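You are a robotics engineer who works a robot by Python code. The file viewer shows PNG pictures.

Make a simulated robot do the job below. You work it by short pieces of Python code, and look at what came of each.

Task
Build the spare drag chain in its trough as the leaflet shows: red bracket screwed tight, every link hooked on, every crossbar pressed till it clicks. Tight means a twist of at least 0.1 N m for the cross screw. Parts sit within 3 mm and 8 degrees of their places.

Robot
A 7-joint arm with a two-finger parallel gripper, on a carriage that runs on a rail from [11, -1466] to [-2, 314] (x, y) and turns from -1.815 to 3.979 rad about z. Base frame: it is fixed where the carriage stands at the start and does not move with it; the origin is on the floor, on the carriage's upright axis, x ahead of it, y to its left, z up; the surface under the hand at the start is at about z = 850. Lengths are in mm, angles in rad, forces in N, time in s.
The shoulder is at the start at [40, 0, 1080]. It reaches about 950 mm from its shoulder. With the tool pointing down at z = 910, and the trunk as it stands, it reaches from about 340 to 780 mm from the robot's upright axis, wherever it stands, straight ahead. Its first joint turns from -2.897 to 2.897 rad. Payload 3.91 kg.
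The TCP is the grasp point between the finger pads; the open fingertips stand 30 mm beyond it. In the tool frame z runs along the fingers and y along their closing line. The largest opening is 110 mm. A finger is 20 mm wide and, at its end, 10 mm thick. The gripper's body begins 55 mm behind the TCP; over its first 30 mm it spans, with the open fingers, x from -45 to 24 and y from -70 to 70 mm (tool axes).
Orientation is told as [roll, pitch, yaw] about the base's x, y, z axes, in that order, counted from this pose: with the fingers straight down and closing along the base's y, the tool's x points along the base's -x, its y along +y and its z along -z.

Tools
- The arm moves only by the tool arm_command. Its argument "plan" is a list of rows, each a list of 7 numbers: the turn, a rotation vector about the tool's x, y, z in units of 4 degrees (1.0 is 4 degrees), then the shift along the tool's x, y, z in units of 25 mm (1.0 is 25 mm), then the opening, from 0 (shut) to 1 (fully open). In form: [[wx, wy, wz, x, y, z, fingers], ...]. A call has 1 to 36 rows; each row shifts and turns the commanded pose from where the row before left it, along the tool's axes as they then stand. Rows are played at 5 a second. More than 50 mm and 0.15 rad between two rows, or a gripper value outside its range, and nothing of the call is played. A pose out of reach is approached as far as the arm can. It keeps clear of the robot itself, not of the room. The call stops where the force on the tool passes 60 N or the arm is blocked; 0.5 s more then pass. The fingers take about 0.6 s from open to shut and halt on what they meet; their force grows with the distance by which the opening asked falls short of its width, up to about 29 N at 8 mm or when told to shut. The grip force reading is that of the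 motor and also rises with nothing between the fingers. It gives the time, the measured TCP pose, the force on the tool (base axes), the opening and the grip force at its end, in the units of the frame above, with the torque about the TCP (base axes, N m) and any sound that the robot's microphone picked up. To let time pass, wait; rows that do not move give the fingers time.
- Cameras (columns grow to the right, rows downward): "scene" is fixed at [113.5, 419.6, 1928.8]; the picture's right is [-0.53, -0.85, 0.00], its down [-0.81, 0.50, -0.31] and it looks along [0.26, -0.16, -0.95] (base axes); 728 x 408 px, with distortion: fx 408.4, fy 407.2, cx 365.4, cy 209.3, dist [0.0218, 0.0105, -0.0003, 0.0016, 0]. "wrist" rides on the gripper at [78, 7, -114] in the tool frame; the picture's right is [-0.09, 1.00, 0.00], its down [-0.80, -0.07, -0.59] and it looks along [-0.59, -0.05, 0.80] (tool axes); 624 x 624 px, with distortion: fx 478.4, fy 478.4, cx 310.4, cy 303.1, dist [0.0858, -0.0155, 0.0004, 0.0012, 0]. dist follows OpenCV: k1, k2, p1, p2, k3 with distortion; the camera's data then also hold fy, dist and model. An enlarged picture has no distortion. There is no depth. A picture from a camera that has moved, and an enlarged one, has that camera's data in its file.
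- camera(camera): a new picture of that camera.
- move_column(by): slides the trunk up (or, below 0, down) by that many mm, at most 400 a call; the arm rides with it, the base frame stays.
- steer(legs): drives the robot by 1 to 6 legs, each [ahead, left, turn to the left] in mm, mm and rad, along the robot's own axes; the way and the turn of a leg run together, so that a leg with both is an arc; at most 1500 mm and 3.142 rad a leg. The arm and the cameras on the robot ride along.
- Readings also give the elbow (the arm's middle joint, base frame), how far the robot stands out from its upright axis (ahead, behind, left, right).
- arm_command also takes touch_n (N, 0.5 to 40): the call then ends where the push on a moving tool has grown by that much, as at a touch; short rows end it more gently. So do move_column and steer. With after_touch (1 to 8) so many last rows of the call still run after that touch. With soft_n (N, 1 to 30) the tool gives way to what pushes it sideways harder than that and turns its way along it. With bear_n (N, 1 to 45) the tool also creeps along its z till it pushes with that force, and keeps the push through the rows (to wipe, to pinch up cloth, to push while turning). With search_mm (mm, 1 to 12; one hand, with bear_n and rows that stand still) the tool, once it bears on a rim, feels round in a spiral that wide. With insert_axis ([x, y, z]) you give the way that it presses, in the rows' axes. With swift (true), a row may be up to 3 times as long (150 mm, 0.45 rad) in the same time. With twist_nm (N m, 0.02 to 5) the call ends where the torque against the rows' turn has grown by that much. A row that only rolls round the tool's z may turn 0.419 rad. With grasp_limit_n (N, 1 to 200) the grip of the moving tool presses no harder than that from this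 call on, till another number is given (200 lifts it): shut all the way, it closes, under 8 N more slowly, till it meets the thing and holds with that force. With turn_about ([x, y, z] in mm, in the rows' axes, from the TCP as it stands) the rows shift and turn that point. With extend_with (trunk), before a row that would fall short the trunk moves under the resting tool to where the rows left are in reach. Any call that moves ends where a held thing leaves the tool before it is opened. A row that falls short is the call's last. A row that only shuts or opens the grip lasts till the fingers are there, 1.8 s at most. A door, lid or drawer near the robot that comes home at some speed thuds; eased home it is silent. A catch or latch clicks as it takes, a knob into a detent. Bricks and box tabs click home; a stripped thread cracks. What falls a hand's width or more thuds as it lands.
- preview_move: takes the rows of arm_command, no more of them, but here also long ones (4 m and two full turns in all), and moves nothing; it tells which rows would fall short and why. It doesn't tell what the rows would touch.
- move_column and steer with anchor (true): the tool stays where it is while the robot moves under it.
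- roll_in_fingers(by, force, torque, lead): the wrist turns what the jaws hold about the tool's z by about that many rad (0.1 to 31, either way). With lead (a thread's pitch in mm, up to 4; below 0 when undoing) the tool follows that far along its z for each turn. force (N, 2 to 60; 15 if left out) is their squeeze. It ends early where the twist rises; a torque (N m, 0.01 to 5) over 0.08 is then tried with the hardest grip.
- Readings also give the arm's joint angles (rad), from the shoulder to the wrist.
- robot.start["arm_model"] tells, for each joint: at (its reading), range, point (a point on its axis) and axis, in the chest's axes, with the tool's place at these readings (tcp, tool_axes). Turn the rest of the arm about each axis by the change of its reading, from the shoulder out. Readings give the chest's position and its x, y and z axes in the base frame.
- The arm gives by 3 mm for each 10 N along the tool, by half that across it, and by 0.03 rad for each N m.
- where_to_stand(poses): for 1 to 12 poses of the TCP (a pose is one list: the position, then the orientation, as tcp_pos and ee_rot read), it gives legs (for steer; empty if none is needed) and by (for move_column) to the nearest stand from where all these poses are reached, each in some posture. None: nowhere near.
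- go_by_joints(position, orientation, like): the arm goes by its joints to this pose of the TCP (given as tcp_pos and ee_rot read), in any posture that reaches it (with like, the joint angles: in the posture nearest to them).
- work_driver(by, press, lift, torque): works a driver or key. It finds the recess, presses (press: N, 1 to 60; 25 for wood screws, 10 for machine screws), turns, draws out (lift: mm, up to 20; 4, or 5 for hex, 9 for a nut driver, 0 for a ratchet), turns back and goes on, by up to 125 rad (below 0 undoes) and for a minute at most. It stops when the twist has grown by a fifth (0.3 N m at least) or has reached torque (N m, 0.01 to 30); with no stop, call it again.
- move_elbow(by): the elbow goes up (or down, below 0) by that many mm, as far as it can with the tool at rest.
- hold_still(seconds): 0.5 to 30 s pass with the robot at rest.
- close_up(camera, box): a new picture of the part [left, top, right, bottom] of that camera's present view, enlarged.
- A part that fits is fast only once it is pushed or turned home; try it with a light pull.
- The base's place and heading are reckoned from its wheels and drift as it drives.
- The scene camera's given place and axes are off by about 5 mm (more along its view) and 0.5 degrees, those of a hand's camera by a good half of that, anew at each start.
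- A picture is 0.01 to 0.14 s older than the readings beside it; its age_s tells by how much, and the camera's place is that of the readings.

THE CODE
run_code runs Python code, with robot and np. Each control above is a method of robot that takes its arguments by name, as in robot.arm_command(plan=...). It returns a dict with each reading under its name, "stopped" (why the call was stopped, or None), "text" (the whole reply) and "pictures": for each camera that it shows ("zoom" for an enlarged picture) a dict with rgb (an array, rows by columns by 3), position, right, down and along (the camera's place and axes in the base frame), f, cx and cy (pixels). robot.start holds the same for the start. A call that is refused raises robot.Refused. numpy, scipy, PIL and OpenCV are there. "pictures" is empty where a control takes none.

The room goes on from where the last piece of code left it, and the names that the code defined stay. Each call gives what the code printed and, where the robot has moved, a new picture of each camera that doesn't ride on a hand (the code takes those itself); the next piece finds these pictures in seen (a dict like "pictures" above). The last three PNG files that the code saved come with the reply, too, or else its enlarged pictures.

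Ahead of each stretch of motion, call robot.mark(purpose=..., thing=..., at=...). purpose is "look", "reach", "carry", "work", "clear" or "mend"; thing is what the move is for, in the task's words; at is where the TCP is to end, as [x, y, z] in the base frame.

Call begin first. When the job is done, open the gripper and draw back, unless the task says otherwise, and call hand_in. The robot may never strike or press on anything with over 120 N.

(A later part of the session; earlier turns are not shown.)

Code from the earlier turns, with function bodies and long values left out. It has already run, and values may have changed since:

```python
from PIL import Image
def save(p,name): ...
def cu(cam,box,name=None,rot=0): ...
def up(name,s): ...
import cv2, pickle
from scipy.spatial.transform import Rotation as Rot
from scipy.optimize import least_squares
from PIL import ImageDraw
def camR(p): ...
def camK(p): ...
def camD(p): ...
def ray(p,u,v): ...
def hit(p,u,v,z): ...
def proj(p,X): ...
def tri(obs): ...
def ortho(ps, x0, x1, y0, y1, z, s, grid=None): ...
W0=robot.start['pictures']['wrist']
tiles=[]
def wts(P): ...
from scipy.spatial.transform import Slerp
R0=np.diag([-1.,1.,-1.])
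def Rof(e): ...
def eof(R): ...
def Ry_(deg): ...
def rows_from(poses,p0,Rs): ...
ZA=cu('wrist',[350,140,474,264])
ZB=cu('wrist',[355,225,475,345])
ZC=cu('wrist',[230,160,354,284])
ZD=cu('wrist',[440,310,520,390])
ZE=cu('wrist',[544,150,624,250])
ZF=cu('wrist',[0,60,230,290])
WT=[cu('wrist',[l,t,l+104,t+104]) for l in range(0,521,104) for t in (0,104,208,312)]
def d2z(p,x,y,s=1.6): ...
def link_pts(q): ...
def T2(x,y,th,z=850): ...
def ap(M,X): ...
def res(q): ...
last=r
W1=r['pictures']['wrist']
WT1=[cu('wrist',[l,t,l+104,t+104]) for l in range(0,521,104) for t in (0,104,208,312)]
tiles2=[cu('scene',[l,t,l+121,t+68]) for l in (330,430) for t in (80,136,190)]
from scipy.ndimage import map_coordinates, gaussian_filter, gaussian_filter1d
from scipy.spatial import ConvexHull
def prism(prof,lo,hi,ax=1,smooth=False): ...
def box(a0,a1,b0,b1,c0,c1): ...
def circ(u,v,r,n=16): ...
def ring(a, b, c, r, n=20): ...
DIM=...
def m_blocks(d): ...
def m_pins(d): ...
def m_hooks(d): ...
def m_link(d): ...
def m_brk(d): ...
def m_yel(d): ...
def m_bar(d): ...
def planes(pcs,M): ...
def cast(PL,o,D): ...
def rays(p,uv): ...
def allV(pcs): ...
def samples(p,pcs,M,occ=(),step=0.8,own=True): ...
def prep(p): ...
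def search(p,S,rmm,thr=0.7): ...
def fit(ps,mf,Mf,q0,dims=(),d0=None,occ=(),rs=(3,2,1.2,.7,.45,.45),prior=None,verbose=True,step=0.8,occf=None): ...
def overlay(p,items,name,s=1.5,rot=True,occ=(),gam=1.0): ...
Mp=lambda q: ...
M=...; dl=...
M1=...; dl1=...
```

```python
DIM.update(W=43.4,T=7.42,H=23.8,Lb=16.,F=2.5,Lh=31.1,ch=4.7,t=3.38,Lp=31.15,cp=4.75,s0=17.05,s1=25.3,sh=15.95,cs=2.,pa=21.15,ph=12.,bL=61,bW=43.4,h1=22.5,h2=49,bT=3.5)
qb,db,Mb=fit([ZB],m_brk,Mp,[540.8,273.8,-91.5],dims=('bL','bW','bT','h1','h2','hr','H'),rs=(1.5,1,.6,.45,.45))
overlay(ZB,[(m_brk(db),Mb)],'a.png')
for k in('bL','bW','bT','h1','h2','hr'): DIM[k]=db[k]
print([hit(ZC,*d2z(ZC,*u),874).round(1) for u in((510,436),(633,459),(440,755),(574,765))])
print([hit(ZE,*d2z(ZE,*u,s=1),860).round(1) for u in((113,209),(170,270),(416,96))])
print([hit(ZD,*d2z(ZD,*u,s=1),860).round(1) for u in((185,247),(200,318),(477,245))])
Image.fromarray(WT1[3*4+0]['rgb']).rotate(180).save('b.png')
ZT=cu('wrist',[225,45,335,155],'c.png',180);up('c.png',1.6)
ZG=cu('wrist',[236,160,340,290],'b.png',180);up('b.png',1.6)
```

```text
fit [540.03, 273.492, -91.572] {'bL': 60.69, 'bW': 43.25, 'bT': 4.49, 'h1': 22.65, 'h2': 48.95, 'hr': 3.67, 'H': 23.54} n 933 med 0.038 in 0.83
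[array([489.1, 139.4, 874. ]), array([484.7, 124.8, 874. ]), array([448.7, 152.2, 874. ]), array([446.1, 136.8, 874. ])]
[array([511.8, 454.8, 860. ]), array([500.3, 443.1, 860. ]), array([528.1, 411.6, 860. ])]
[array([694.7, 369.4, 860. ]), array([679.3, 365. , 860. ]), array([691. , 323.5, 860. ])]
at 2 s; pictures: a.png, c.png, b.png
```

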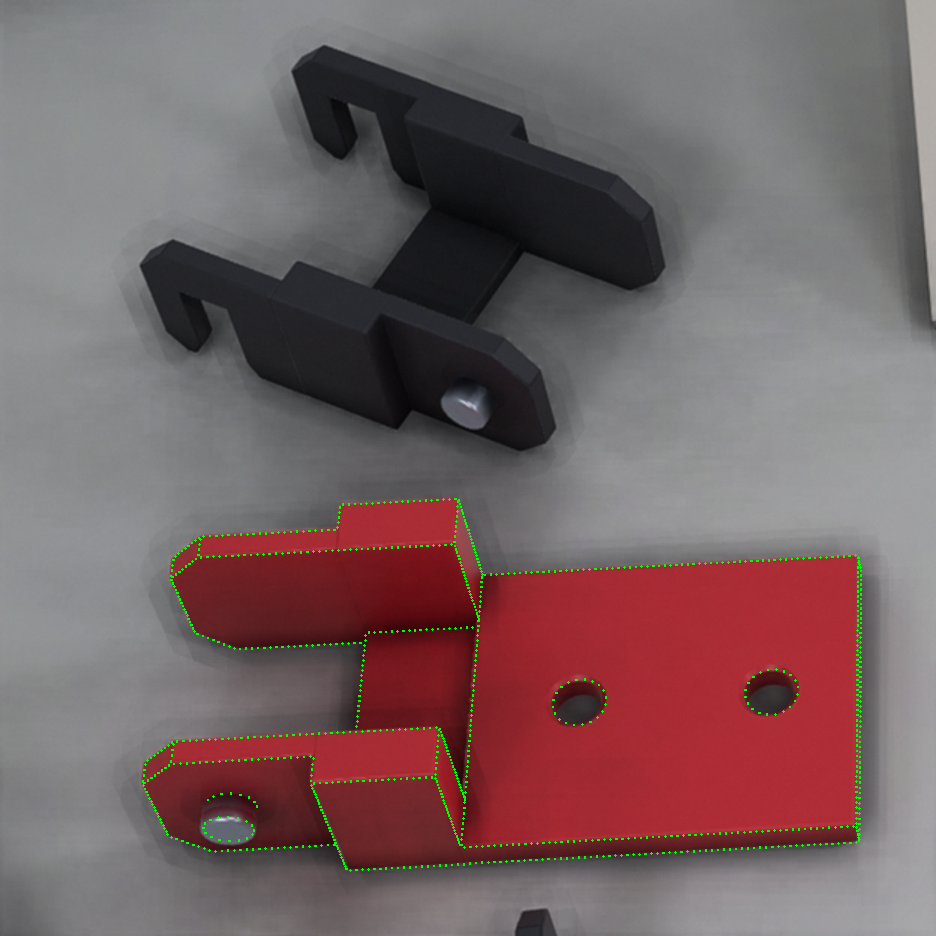

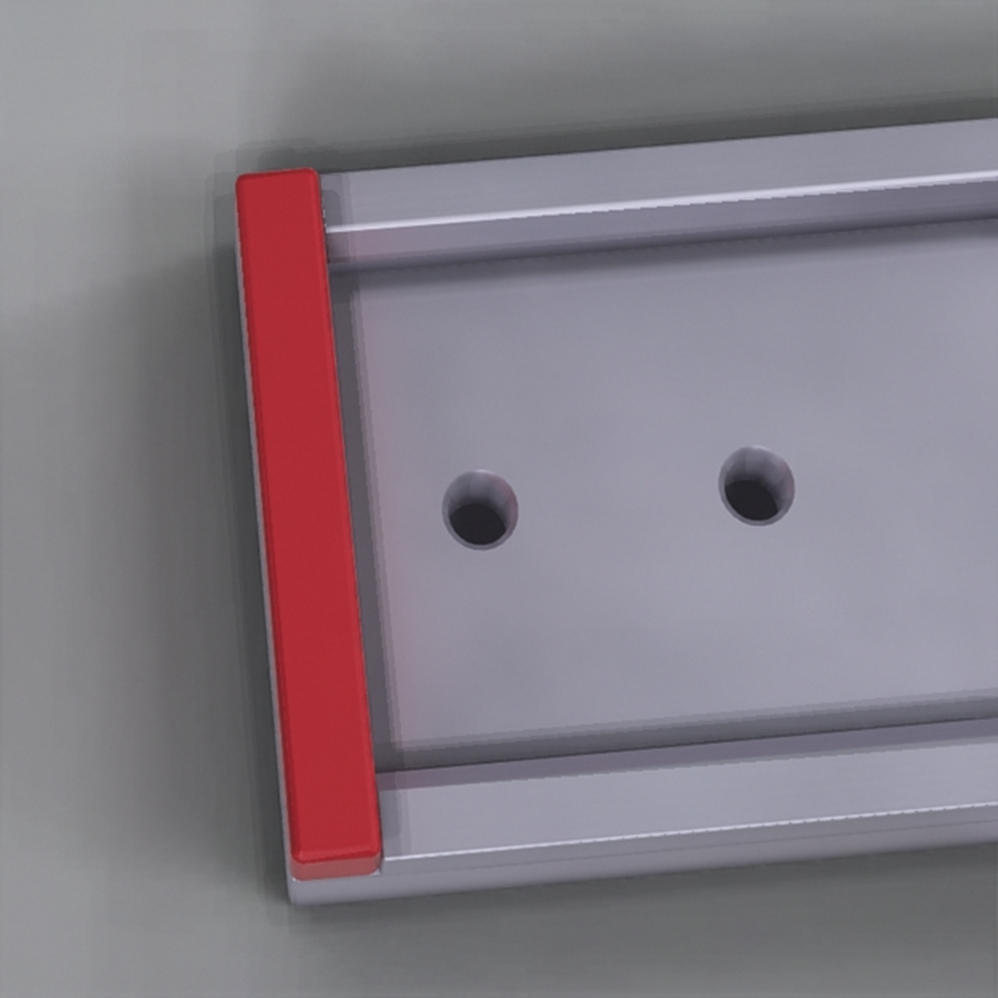

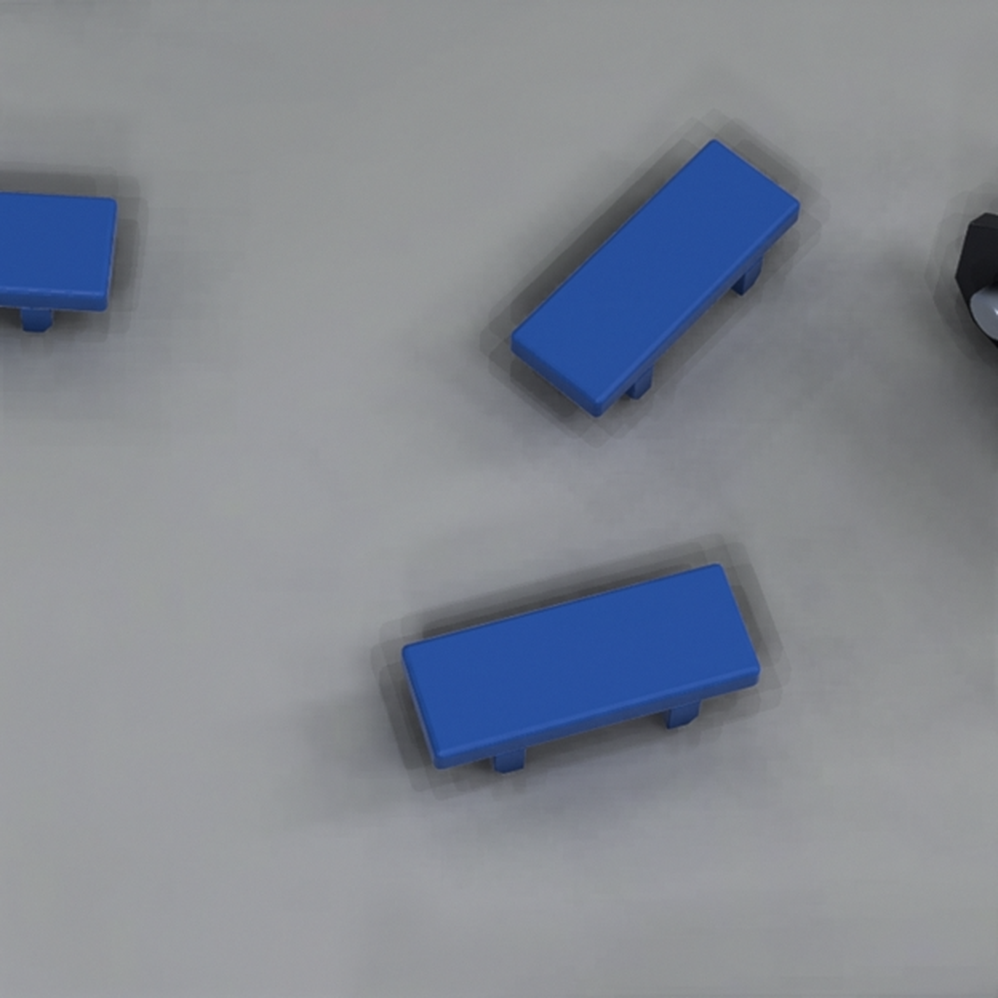

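```python
def inview(ps,X,m=0):
    o=[]
    for p in ps:
        uv=proj(p,X);h,w=p['rgb'].shape[:2];k=p['f']/np.linalg.norm(np.array(X)-p['position'])*m
        if -k<uv[0]<w+k and -k<uv[1]<h+k:o.append(p)
    return o
def maskinit(ps,mf,q0,kind,z=850,rng=8,ang=8):
    # coarse grid search of planar pose on colour mask
    pcs=mf(DIM);best=None
    p=min(ps,key=lambda p:np.abs(proj(p,[q0[0],q0[1],z+10])/np.array(p['rgb'].shape[1::-1])-.5).max())
    S=samples(p,pcs,T2(q0[0],q0[1],np.radians(q0[2]),z),step=1.5);V=allV(pcs);Xm=(V[S['I']]*(1-S['T'])+V[S['J']]*S['T'])[S['sil']]
    m=colmask(p,kind).astype(np.uint8);e=cv2.morphologyEx(m,cv2.MORPH_GRADIENT,np.ones((3,3),np.uint8));dt=cv2.distanceTransform(1-e,cv2.DIST_L2,3)/np.median(S['sc']);dt=np.minimum(dt,2.5)
    for dth in np.arange(-ang,ang+.1,2):
        g=np.arange(-rng,rng+.1,1);X=ap(T2(q0[0],q0[1],np.radians(q0[2]+dth),z),Xm)
        dd=np.array([(a,b,0) for a in g for b in g]);uv=proj(p,X[None]+dd[:,None]);c=map_coordinates(dt,[uv[...,1],uv[...,0]],order=0,cval=1.5).mean(1);k=c.argmin()
        if best is None or c[k]<best[0]:best=(c[k],[q0[0]+dd[k,0],q0[1]+dd[k,1],q0[2]+dth])
    return best[1]
def colmask(p,kind):
    a=cv2.GaussianBlur(np.asarray(p['rgb']).astype(np.float32),(0,0),1);r,g,b=a[...,0],a[...,1],a[...,2]
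    return {'k':a.max(2)<68,'b':(b>r*1.6+10),'r':(r>g*1.8+10),'y':(r>b*2+20)&(g>b*1.5)}[kind]
L0=[(465,270,2),(608,275,61),(495,357,208),(628,440,209),(560,593,-7),(549,688,155),(450,661,172),(657,703,194)]
B0=[(460,448,10),(515,430,42),(528,526,-5),(596,524,-25),(655,601,-28),(710,582,-8),(742,472,0),(685,345,16)]
LS=[];BS=[]
for q0 in L0:
    ps=inview(tiles,[q0[0],q0[1],860],10);q=maskinit(ps,m_link,q0,'k');LS.append(fit(ps,m_link,Mp,q,rs=(1.5,1.2,1.2),step=1.5)[0])
Mbar=Mp
q=maskinit([ZG],m_bar,(464,445,10),'b');qq,dbar,M=fit([ZG],m_bar,Mp,q,dims=('cW','cL','cH','cT','lo','lt','lL','lc'),rs=(2,1.5,1,.6,.45,.45))
q=maskinit([ZG],m_bar,(520,428,42),'b');qq2,dbar2,M2=fit([ZG],m_bar,Mp,q,dims=('cW','cL','cH','cT','lo','lt','lL','lc'),rs=(2,1.5,1,.6,.45,.45))
overlay(ZG,[(m_bar(dbar),M),(m_bar(dbar2),M2)],'a.png',s=2)
LW={}
for i in (2,3,4,6):
    q0=LS[i]+[4,-3,0];ps=inview(WT1,[q0[0],q0[1],860],25);q=maskinit([W1],m_link,q0,'k');LW[i]=fit(ps,m_link,Mp,q,rs=(2,1.2,.7,.45),step=1.2)[0];print(i,LW[i]-LS[i])
```

```text
fit [460.703, 271.121, 2.185] {} n 1323 med 0.271 in 0.42
fit [603.269, 274.62, 61.11] {} n 618 med 0.315 in 0.40
fit [492.539, 359.459, 209.539] {} n 674 med 0.292 in 0.39
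fit [625.851, 440.854, 208.739] {} n 446 med 0.311 in 0.36
fit [558.269, 593.457, -9.619] {} n 465 med 0.275 in 0.37
fit [546.772, 683.801, 152.868] {} n 459 med 0.321 in 0.27
fit [448.797, 657.737, 168.619] {} n 453 med 0.346 in 0.31
fit [654.455, 704.832, 191.784] {} n 512 med 0.347 in 0.26
fit [463.649, 446.78, 11.098] {'cW': 43.27, 'cL': 15.73, 'cH': 10.24, 'cT': 4.25, 'lo': 13.7, 'lt': 3.92, 'lL': 16.23, 'lc': 1.39} n 273 med 0.030 in 0.92
fit [519.776, 429.188, 42.218] {'cW': 42.95, 'cL': 15.69, 'cH': 10.63, 'cT': 4.22, 'lo': 13.78, 'lt': 3.94, 'lL': 15.99, 'lc': 1.54} n 277 med 0.021 in 0.93
fit [499.737, 356.944, 209.674] {} n 569 med 0.063 in 0.82
2 [ 7.2  -2.51  0.14]
fit [635.157, 439.217, 208.722] {} n 494 med 0.062 in 0.86
3 [ 9.31 -1.64 -0.02]
fit [566.272, 593.883, -9.65] {} n 573 med 0.061 in 0.86
4 [ 8.    0.43 -0.03]
fit [455.079, 658.671, 168.626] {} n 511 med 0.073 in 0.81
6 [6.28 0.93 0.01]
at 2 s; pictures: a.png
```

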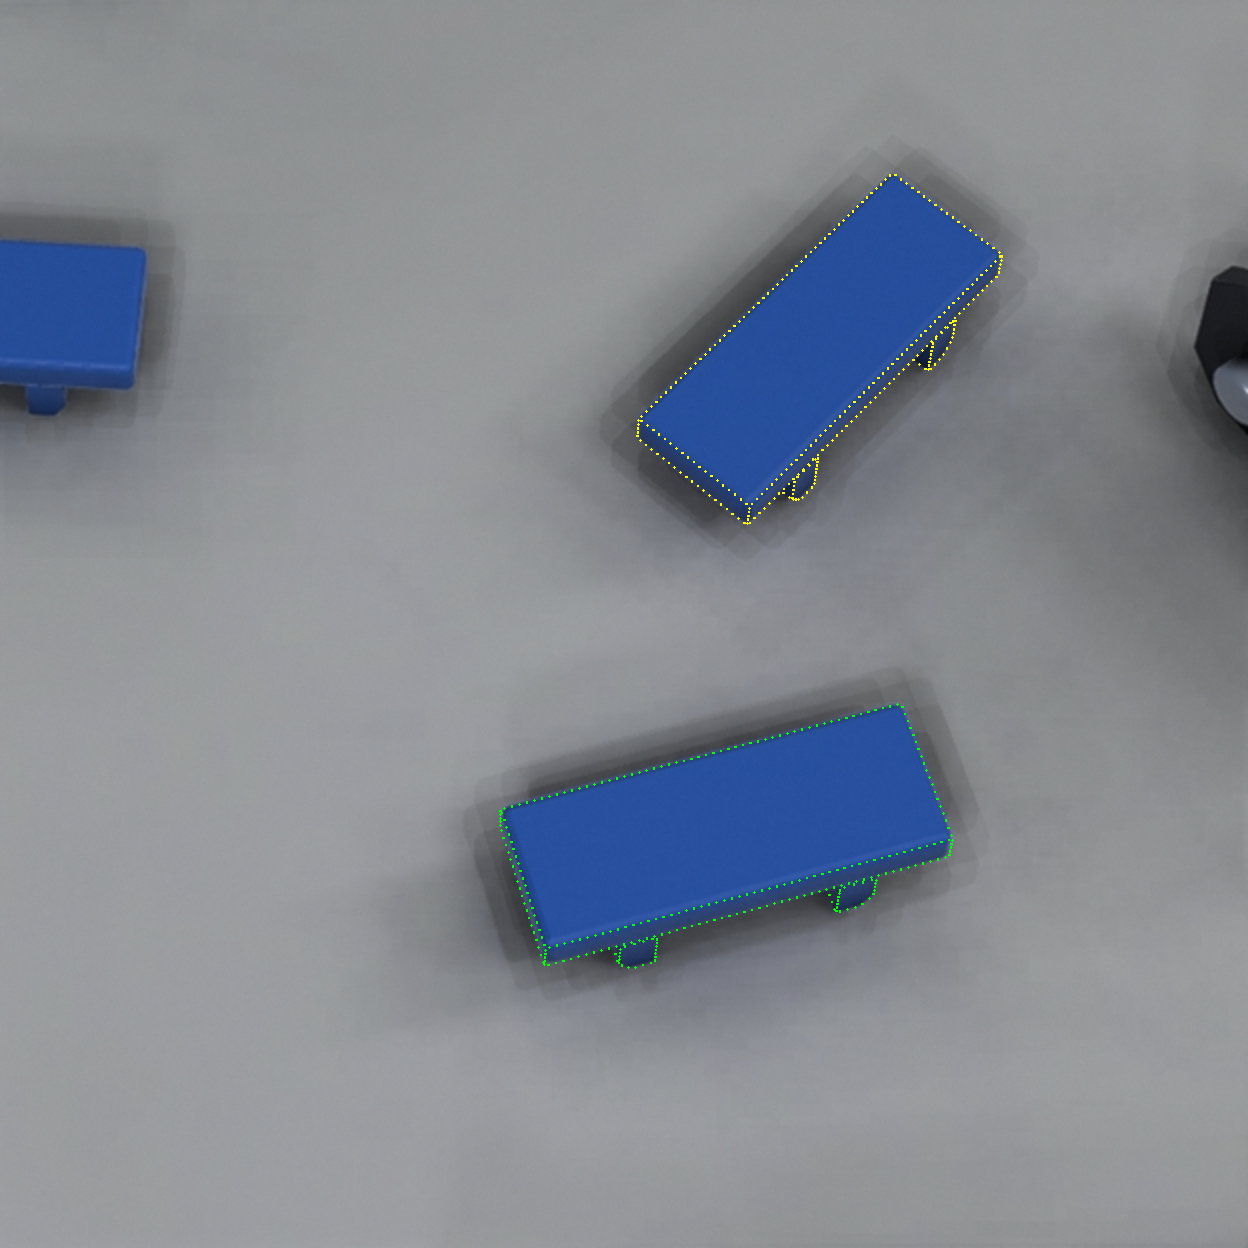

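```python
DIM.update(cW=43.4,cL=15.8,cH=10.4,cT=4.2,lo=13.75,lt=3.9,lL=15.8,lc=1.45)
DIM={k:float(v)*0.989 for k,v in DIM.items()}
LOG=[]
class S_: pass
C=S_(); C.p=np.array(last['tcp_pos'],float); C.R=Rof(last['ee_rot']); C.g=1.0; C.yaw=np.degrees(last['ee_rot'][2]); C.last=last
def Rz(d): return Rot.from_euler('z',d,degrees=True).as_matrix()
def upd(r,show=True):
    C.last=r; C.mp=np.array(r['tcp_pos'],float); C.mR=Rof(r['ee_rot']); LOG.append({k:v for k,v in r.items() if k!='pictures'})
    if show:
        std=('time_s','tcp_pos','ee_rot','ft_force','torque','width','gripper_force','joint angles','elbow','trunk travel','robot x','stands out','chest')
        extra=[l for l in r['text'].split('\n') if not l.startswith(std)]
        print('t',r['time_s'],'tcp',r['tcp_pos'],'rot',np.degrees(r['ee_rot']).round(2),'err',(C.mp-C.p).round(1),'F',r['ft_force'],'T',r['torque'],'w',r['width'],'gf',r['gripper_force'],'q',np.round(r['joint angles'],2),extra)
    return r
def sync():
    C.p=C.mp.copy();C.R=C.mR.copy();y=np.degrees(eof(C.R)[2]);C.yaw=y+360*round((C.yaw-y)/360)
def play(poses,yaw=None,show=True,**kw):
    r=None
    for i in range(0,len(poses),36):
        ch=poses[i:i+36]
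        r=robot.arm_command(plan=rows_from(ch,C.p,C.R),**kw)
        C.p=np.array(ch[-1][0],float);C.R=ch[-1][1];C.g=ch[-1][2]
        if r['stopped']: break
    if yaw is not None: C.yaw=yaw
    upd(r,show)
    if r['stopped']: print('STOPPED',r['stopped'])
    return r
def path(p1,yaw1,g1=None,via=(),tilt=None,vmax=44.,wmax=0.14,rw=(0,1),gw=(0,1),p0=None,R0_=None,yaw0=None,g0=None,nmin=2,ease=0.22):
    p0=C.p if p0 is None else np.array(p0,float);Ra=C.R if R0_ is None else R0_;yaw0=C.yaw if yaw0 is None else yaw0;g0=C.g if g0 is None else g0;g1=g0 if g1 is None else g1
    cp=np.array([p0,*via,p1],float);u=np.linspace(0,1,401)
    from scipy.interpolate import BSpline
    k=min(2,len(cp)-1);kn=np.r_[[0]*k,np.linspace(0,1,len(cp)-k+1),[1]*k];X=BSpline(kn,cp,k)(u)
    L=np.r_[0,np.cumsum(np.linalg.norm(np.diff(X,axis=0),axis=1))];s=L/L[-1] if L[-1]>1e-6 else u
    A=Rz(-yaw0)@Ra;B=R0 if tilt is None else tilt;sl=Slerp([0,1],Rot.from_matrix([A,B]))
    def ramp(x,w): 
        x=np.clip((x-w[0])/(w[1]-w[0]),0,1); return x if w==(0,1) else 0.5*x+0.5*x*x*(3-2*x)
    a=ramp(s,rw);ang=np.hypot(np.radians(yaw1-yaw0),Rot.from_matrix(A.T@B).magnitude())
    cost=np.r_[0,np.cumsum(np.maximum(np.diff(L)/vmax,np.diff(a)*ang/wmax)+1e-9)]
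    tot=cost[-1];ne=min(2.0,max(1.0,ease*tot));n=max(nmin,int(np.ceil(tot+ne)));e=min(0.5,ne/n);t=np.arange(1,n+1)/n
    f=np.where(t<e,t*t/(2*e),np.where(t>1-e,1-e-(1-t)**2/(2*e),t-e/2))/(1-e)
    uu=np.interp(f*tot,cost,u);out=[]
    for x in uu:
        ai=float(np.interp(x,u,a));si=np.interp(x,u,s)
        out.append((np.array([np.interp(x,u,X[:,j]) for j in range(3)]),Rz(yaw0+ai*(yaw1-yaw0))@sl(min(1,ai)).as_matrix(),g0+(g1-g0)*float(ramp(si,gw))))
    return out
def go(p1,yaw1,g1=None,kw={},**a): return play(path(p1,yaw1,g1,**a),yaw1,**kw)
def chk(poses): 
    for i in range(0,len(poses),36):
        print(robot.preview_move(plan=rows_from(poses[:36] if len(poses)<=36 else poses[1::2],C.p,C.R))['text']);break
def wcam(): return robot.camera(camera='wrist')['pictures']['wrist']
def gr(w): return w/110.
pl=path([537.5,272,945],88.4,gr(66),via=[[530,285,1060]])
print(len(pl));chk(pl)
robot.mark(purpose='reach',thing='red bracket',at=[537.5,272,893])
r=play(pl,88.4)
W2=wcam();Image.fromarray(W2['rgb']).rotate(180).resize((1000,1000)).save('a.png')
```

```text
13
every row is in reach
t 5.6 tcp [538.9, 272.1, 944.1] rot [ 0.17  0.11 88.58] err [ 1.4  0.1 -0.9] F [0.3, -0.2, 0.3] T [-0.02, -0.01, 0.04] w 66.1 gf 0.0 q [ 0.04  0.55 -0.08  1.84  0.06  0.76 -1.68] ["joints allow a turn about the tool's z of: [5.585, -2.269]"]
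at 6 s; pictures: scene, a.png
```

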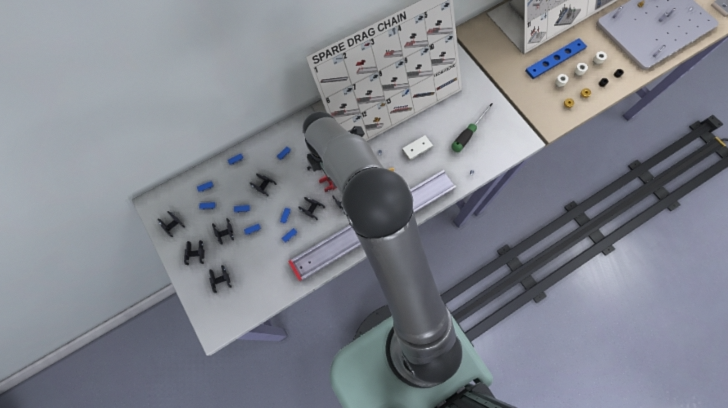

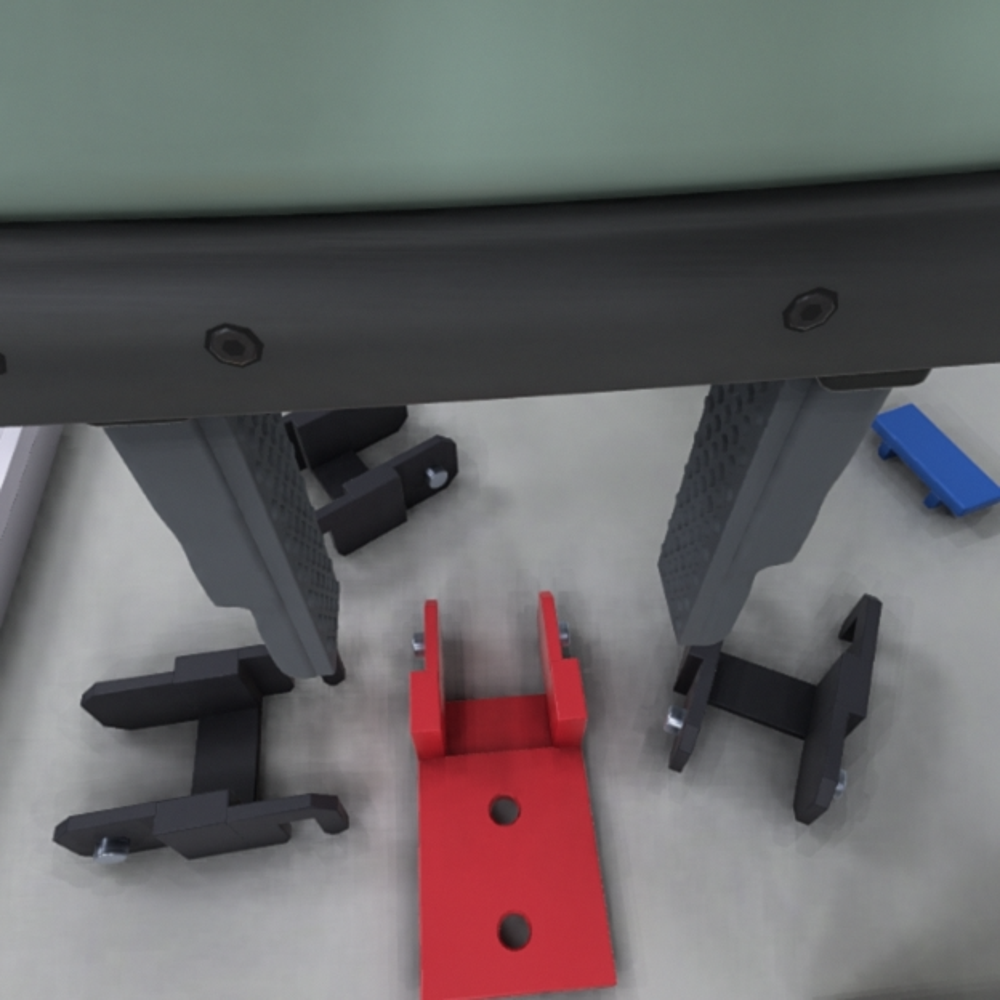

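```python
V2=[cu('wrist',b) for b in ([200,0,460,260],[60,90,240,270],[400,70,624,294],[310,260,470,400],[0,270,110,380])]
V2r=C.last
F1=cu('wrist',[150,180,260,290],'a.png',180);F2=cu('wrist',[390,170,500,280],'b.png',180);up('a.png',1.6);up('b.png',1.6)
M6=lambda q:np.block([[Rot.from_euler('xyz',[q[4],q[5],q[2]],degrees=True).as_matrix(),np.array([[q[0]],[q[1]],[q[3]]])],[np.zeros((1,3)),np.ones((1,1))]])
q=maskinit([V2[0]],m_brk,[538,272,-91.5],'r',z=853);qb,_,Mb=fit([V2[0]],m_brk,M6,q+[853,0,0])
q=maskinit([V2[2]],m_link,[467,270,2],'k',z=853);qa,_,Ma=fit([V2[2]],m_link,M6,q+[853,0,0])
q=maskinit([V2[1]],m_link,[611,273,61],'k',z=853);qc,_,Mc=fit([V2[1]],m_link,M6,q+[853,0,0])
overlay(W2,[(m_brk(DIM),Mb),(m_link(DIM),Ma),(m_link(DIM),Mc)],'c.png',s=2)
```

```text
fit [537.167, 270.258, -91.63, 854.66, 0.184, -0.055] {} n 872 med 0.076 in 0.79
fit [466.13, 269.058, 2.108, 854.536, 0.076, -0.099] {} n 802 med 0.076 in 0.81
fit [609.495, 272.198, 61.046, 854.825, 0.108, -0.183] {} n 740 med 0.058 in 0.93
at 6 s; pictures: a.png, b.png, c.png
```

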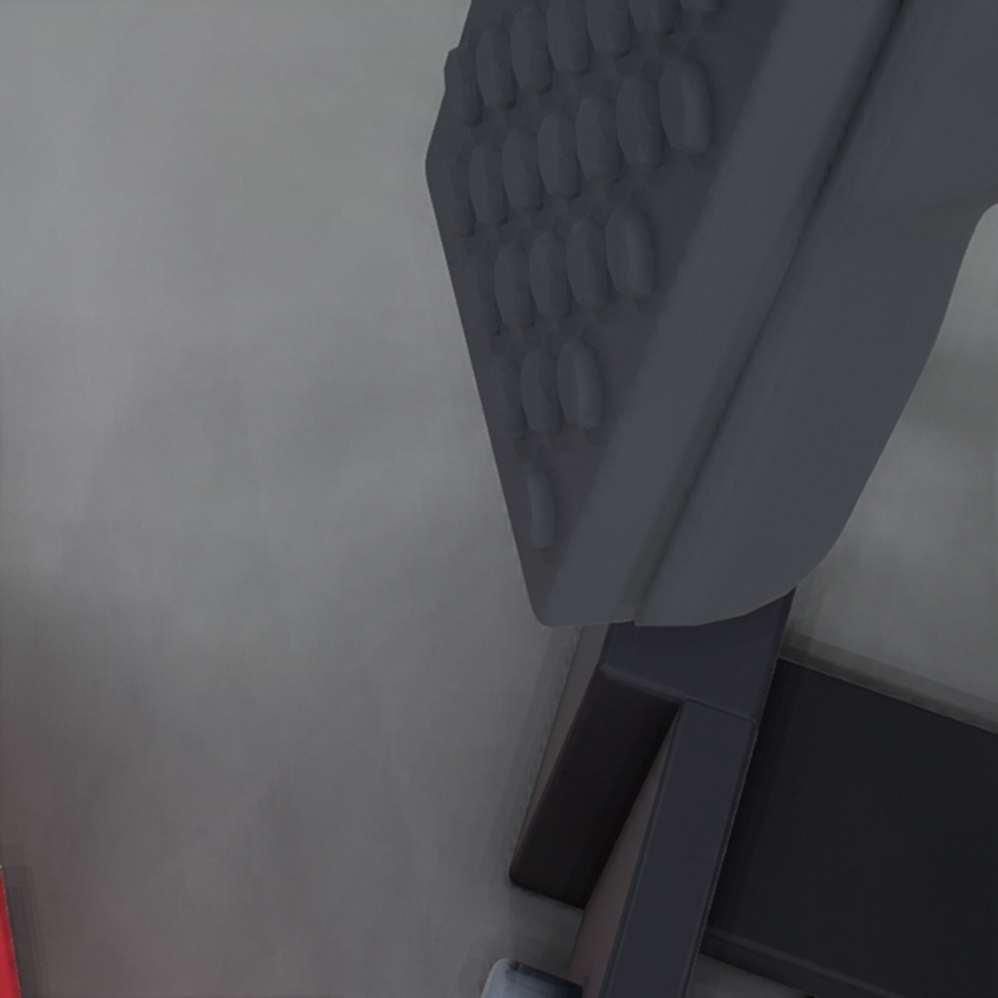

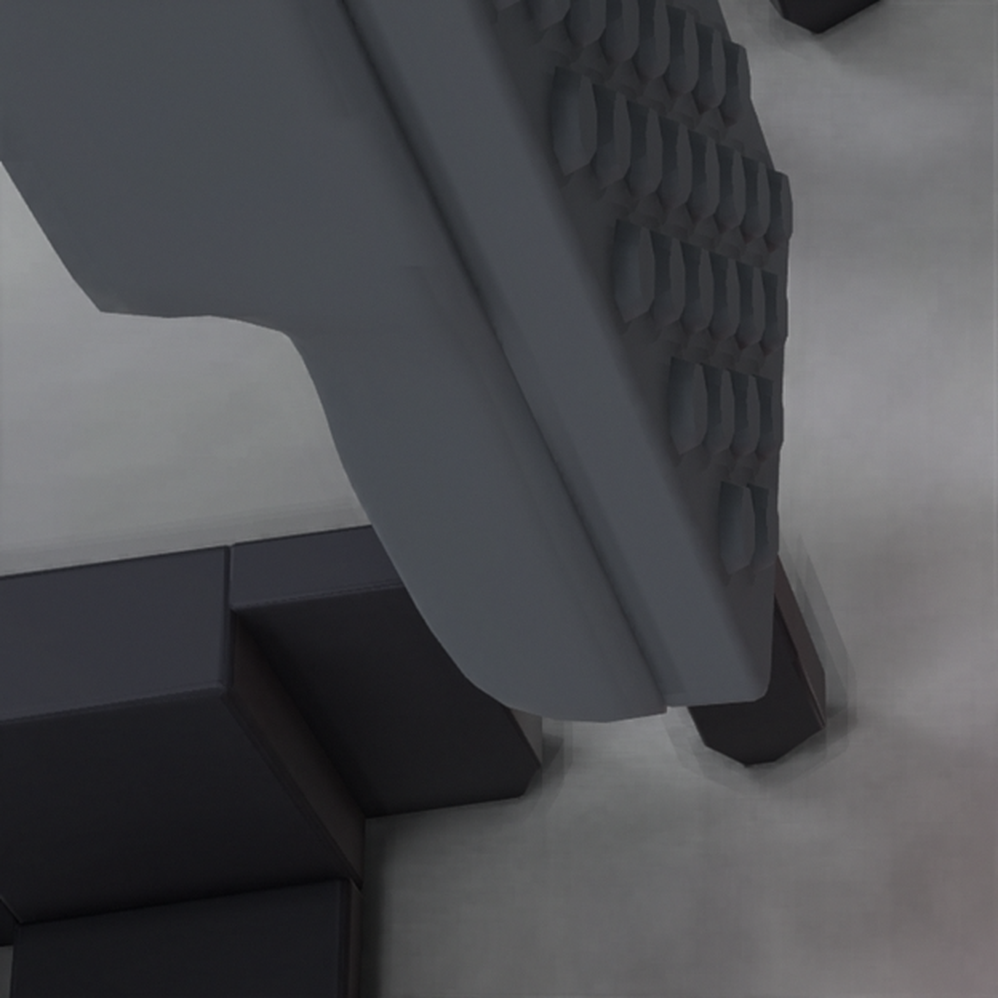

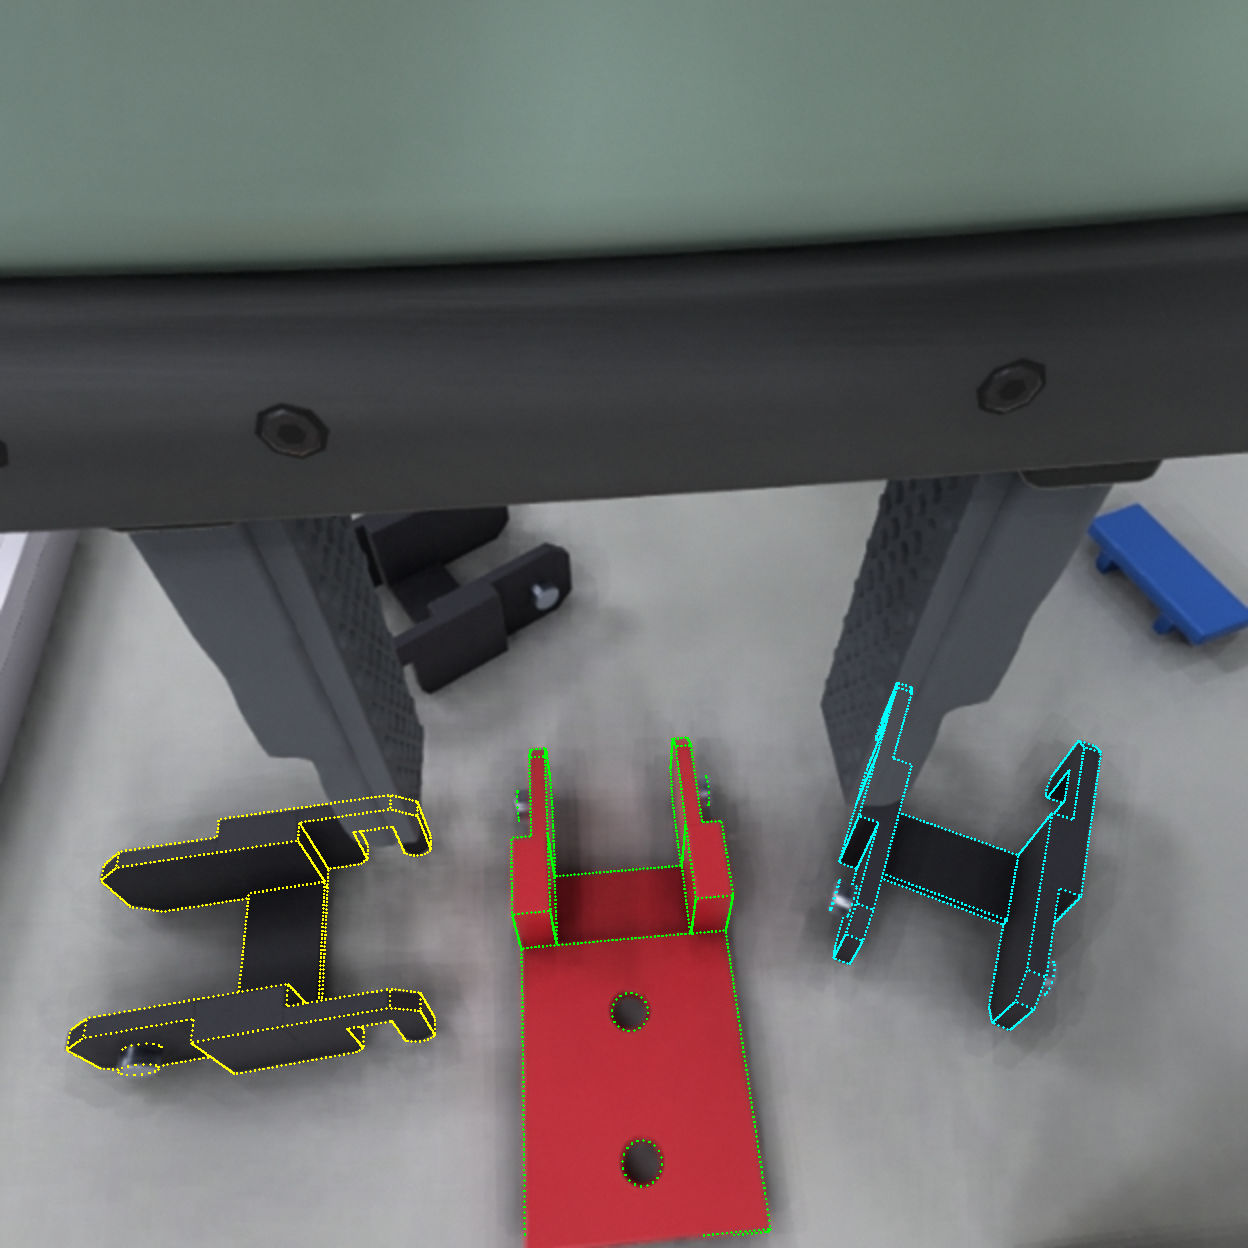

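```python
def intool(p,r):
    R=Rof(r['ee_rot']);q=dict(p);q['position']=R.T@(np.array(p['position'])-r['tcp_pos'])
    for k in('right','down','along'):q[k]=R.T@np.array(p[k])
    return q
for p,r in((W0,robot.start),(W1,last),(W2,V2r)):
    t=intool(p,r);print(t['position'],np.round([t['right'],t['down'],t['along']],4).tolist())
CT=intool(W2,V2r)
def astool(p):
    q=dict(p)
    for k in('position','right','down','along'):q[k]=CT[k]
    return q
fo=[(F1,(538,628),(10,-33.05,30)),(F1,(423,165),(-10,-33.05,30)),(F2,(768,697),(10,33.05,30)),(F2,(785,185),(-10,33.05,30)),(ZF,(436,280),(10,-55.05,30)),(ZF,(361,58),(-10,-55.05,30))]
def rs_(x): return np.concatenate([proj(astool(p),np.array(X)*[x[3],1,1]+x[:3])-d2z(p,*uv) for p,uv,X in fo])
s=least_squares(rs_,[0,0,0,1]);print(s.x,rs_(s.x))
i=[k for k,p in enumerate(WT) if 0<proj(astool(p),[10,55,28])[0]<624 and 0<proj(astool(p),[10,55,28])[1]<624];print(i)
a=Image.new('RGB',(624,1248));a.paste(Image.fromarray(WT[i[0]+1]['rgb']).rotate(180),(0,0));a.paste(Image.fromarray(WT[i[0]]['rgb']).rotate(180),(0,624));a.save('a.png')
```

```text
[  78.4     7.19 -114.31] [[-0.0884, 0.9961, -0.0016], [-0.8009, -0.072, -0.5943], [-0.5921, -0.0512, 0.8043]]
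[  77.34    6.09 -113.65] [[-0.0881, 0.9961, -0.0016], [-0.8016, -0.072, -0.5934], [-0.5911, -0.051, 0.8049]]
[  79.32    7.08 -114.22] [[-0.0877, 0.9961, -0.0001], [-0.8008, -0.0706, -0.5949], [-0.5925, -0.0522, 0.8039]]
[ 4.24  0.14 -8.34  0.97] [ 1.14  0.07  2.41  7.32  0.8   0.42 -2.21 -8.67 -3.14 -0.5  -1.3   2.65]
[17]
at 6 s; pictures: a.png
```

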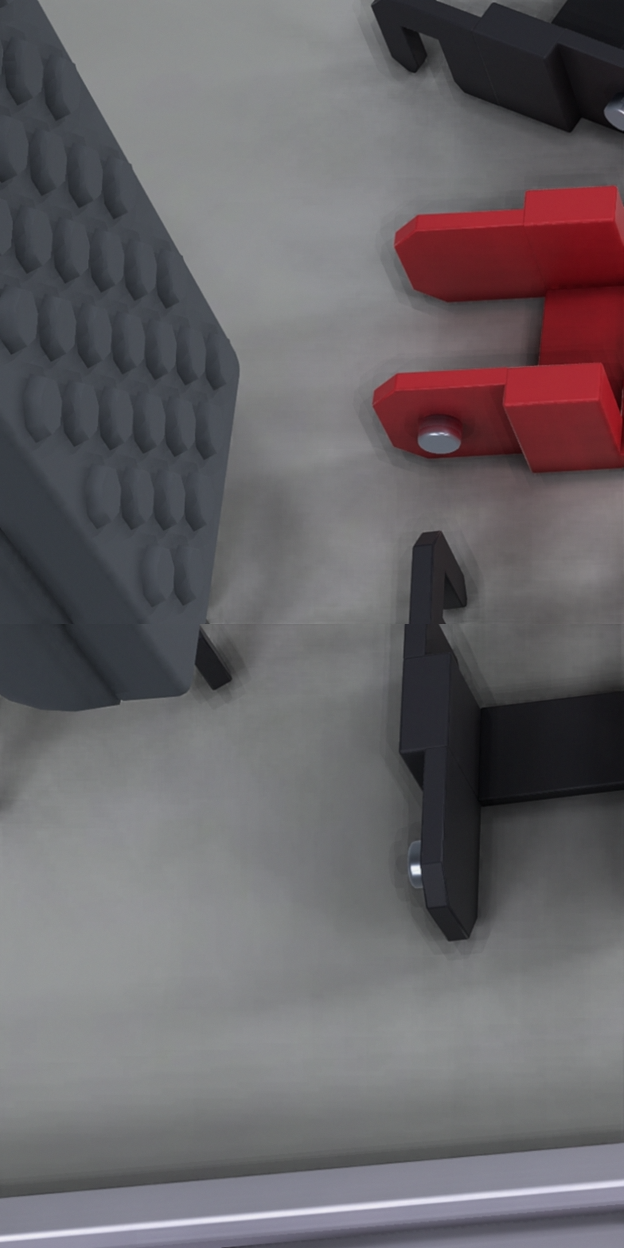

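```python
print(W0['position'],W1['position'],W2['position'])
fo2=fo[:3]+fo[4:]+[(WT[17],None,(10,55.05,30)),(WT[18],None,(-10,55.05,30))]
def uvz(p,uv,k): 
    return d2z(p,*uv) if uv is not None else (d2z(p,190,694-624,1) if k[0]>0 else d2z(p,241,362,1))
def rs_(x): return np.concatenate([proj(astool(p),np.array(X)*[x[3],1,1]+x[:3]+[0,np.sign(X[1])*x[4],0])-uvz(p,uv,X) for p,uv,X in fo2])
s=least_squares(rs_,[0,0,0,1,0]);print(s.x,rs_(s.x))
```

```text
[ 268.4  178.4 1297.5] [ 264.4  495.2 1296.7] [ 530.2  193.2 1058.5]
[ 2.8  -0.1  -5.21  0.97  0.76] [-0.17 -0.32 -0.61 -0.35 -0.65  0.03  0.46 -1.03  0.86 -1.31  0.4   0.69  0.35  0.93]
at 6 s; pictures: none, as the robot has not moved
```

```python
CTp=CT['position']-s.x[:3]
CTR=Rot.from_matrix([np.array([intool(p,r)[k] for k in('right','down','along')]) for p,r in((W0,robot.start),(W1,last),(W2,V2r))]).mean().as_matrix()
print(CTp,CTR.round(4).tolist())
def setcam(p,P,R):
    q=dict(p);q['position']=np.array(P)+R@CTp
    for i,k in enumerate(('right','down','along')):q[k]=R@CTR[i]
    return q
def camtool(p):  # tool pose implied by the picture's own camera data
    R=Rot.from_matrix(camR(p).T@CTR).as_matrix();return np.array(p['position'])-R@np.array([78.35,6.8,-114.06]),R
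def fixcam(p): return setcam(p,*camtool(p))
WT1c=[fixcam(p) for p in WT1];ZTc=fixcam(ZT);V2c=[fixcam(p) for p in V2]
ref={}
for i in (2,3,4,6):
    q0=LW[i];ps=inview(WT1c,[q0[0],q0[1],860],25);ref[i]=fit(ps,m_link,Mp,q0,rs=(3,2,1.2,.7,.45),step=1.2)[0]
ref[0]=fit([V2c[2]],m_link,Mp,[466,269,2.1])[0];ref[1]=fit([V2c[1]],m_link,Mp,[609.5,272,61])[0]
# scene correction: shift camera (3) + yaw about vertical
def sfix(p,x):
    q=dict(p);Rr=Rot.from_rotvec(x[3:6]).as_matrix();q['position']=np.array(p['position'])+x[:3]
    for k in('right','down','along'):q[k]=Rr@np.array(p[k])
    return q
def rs_(x): 
    o=[proj(sfix(tiles[0],x),[*ref[i][:2],862])-proj(tiles[0],[*LS[i][:2],862]) for i in ref]
    return np.r_[np.concatenate(o),x[:3]/8,x[3:]/0.01]
sx=least_squares(rs_,np.zeros(6)).x;print(sx[:3],np.degrees(sx[3:]),rs_(sx))
tilesc=[sfix(p,sx) for p in tiles];tiles2c=[sfix(p,sx) for p in tiles2]
DIM.update(tf=10.,tw=16.,ti=22.5,to=30.5,tsl=8.,tsh=20.,te=12.3,tL=478.,thr=3.5,tc=0.01)
def m_tr(d,full=False): # origin: outer hole, a toward the red end; z from the table
    L=-d['tL'];e=d['te']
    return [box(L,e+d['tsl'],-d['to'],d['to'],0,d['tf']),box(L,e+d['tsl'],d['ti'],d['to'],d['tf'],d['tw']),box(L,e+d['tsl'],-d['to'],-d['ti'],d['tf'],d['tw']),
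            box(e,e+d['tsl'],-d['to'],d['to'],d['tf'],d['tsh']),ring(0,0,d['tf'],d['thr']),ring(-26,0,d['tf'],d['thr'])]
ST=sfix(cu('scene',[275,245,345,285]),sx)
for a,b in(((480,509),(541,456)),((757,485),(717,351)),((238,178),(283,330)),((317,169),(334,300)),((293,857),(507,722)),((384,860),(562,695))):
    print(tri([(ZTc,*d2z(ZT,*a)),(ST,(b[0]+.5)/2-.5,(b[1]+.5)/2-.5)]))
```

```text
[  76.52    7.18 -109.01] [[-0.0881, 0.9961, -0.0011], [-0.8011, -0.0715, -0.5942], [-0.592, -0.0514, 0.8043]]
fit [498.905, 358.907, 209.673] {} n 568 med 0.067 in 0.83
fit [632.781, 440.242, 208.721] {} n 490 med 0.063 in 0.87
fit [564.662, 593.163, -9.648] {} n 573 med 0.062 in 0.87
fit [454.734, 657.224, 168.623] {} n 507 med 0.071 in 0.81
fit [465.934, 270.665, 2.103] {} n 796 med 0.093 in 0.85
fit [609.068, 273.906, 61.049] {} n 741 med 0.061 in 0.91
[-1.22 -1.18 -1.85] [ 0.06 -0.37 -0.06] [-0.53 -0.91 -0.46 -0.77 -0.15  0.12  0.58  0.18  0.35  0.79  0.2   0.6  -0.15 -0.15 -0.23  0.1  -0.65 -0.1 ]
(array([368.67, 463.76, 863.03]), [0.09261305826729556, 0.09261305826734521])
(array([368.62, 437.81, 862.95]), [0.11311331395299447, 0.11311331395295111])
(array([398.75, 483.72, 870.06]), [0.04329281443362632, 0.04329281443363344])
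(array([398.22, 476.2 , 872.17]), [0.12731868070240226, 0.12731868070228755])
(array([340.55, 483.86, 865.37]), [0.044630077571575354, 0.04463007757165554])
(array([338.97, 476.05, 869.32]), [0.024110335358139633, 0.02411033535803656])
at 6 s; pictures: 148_zoom.png
```

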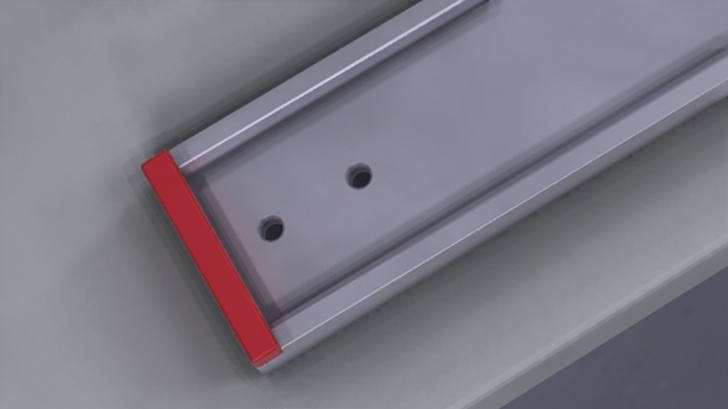

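```python
DIM.update(tf=12.5,tw=18.5,tsh=22.,ti=22.3,to=30.3,te=12.4,tsl=7.8)
qt,dt_,Mt=fit([ZTc],m_tr,Mp,[368.67,463.76,90.2],dims=('tw','tsh','ti','to','te','tsl','thr','tf'),rs=(1.5,1,.6,.45))
qt2,dt2,Mt2=fit([ST],m_tr,Mp,[368.67,463.76,90.2],dims=('tw','tsh','ti','to','te','tsl','thr','tf'),rs=(1.5,1,1,1))
overlay(ZTc,[(m_tr(dt_),Mt)],'a.png',s=2);overlay(ST,[(m_tr(dt2),Mt2)],'b.png',s=2,rot=False)
cu('scene',[425,165,465,205],'c.png');up('c.png',2)
```

```text
fit [369.325, 463.498, 89.887] {'tw': 17.11, 'tsh': 19.15, 'ti': 22.95, 'to': 30.04, 'te': 12.63, 'tsl': 7.8, 'thr': 3.35, 'tf': 11.34} n 633 med 0.080 in 0.87
fit [369.567, 464.01, 89.917] {'tw': 14.84, 'tsh': 16.98, 'ti': 22.3, 'to': 30.18, 'te': 12.33, 'tsl': 8.05, 'thr': 4.12, 'tf': 14.87} n 518 med 0.024 in 0.95
at 6 s; pictures: a.png, b.png, c.png
```

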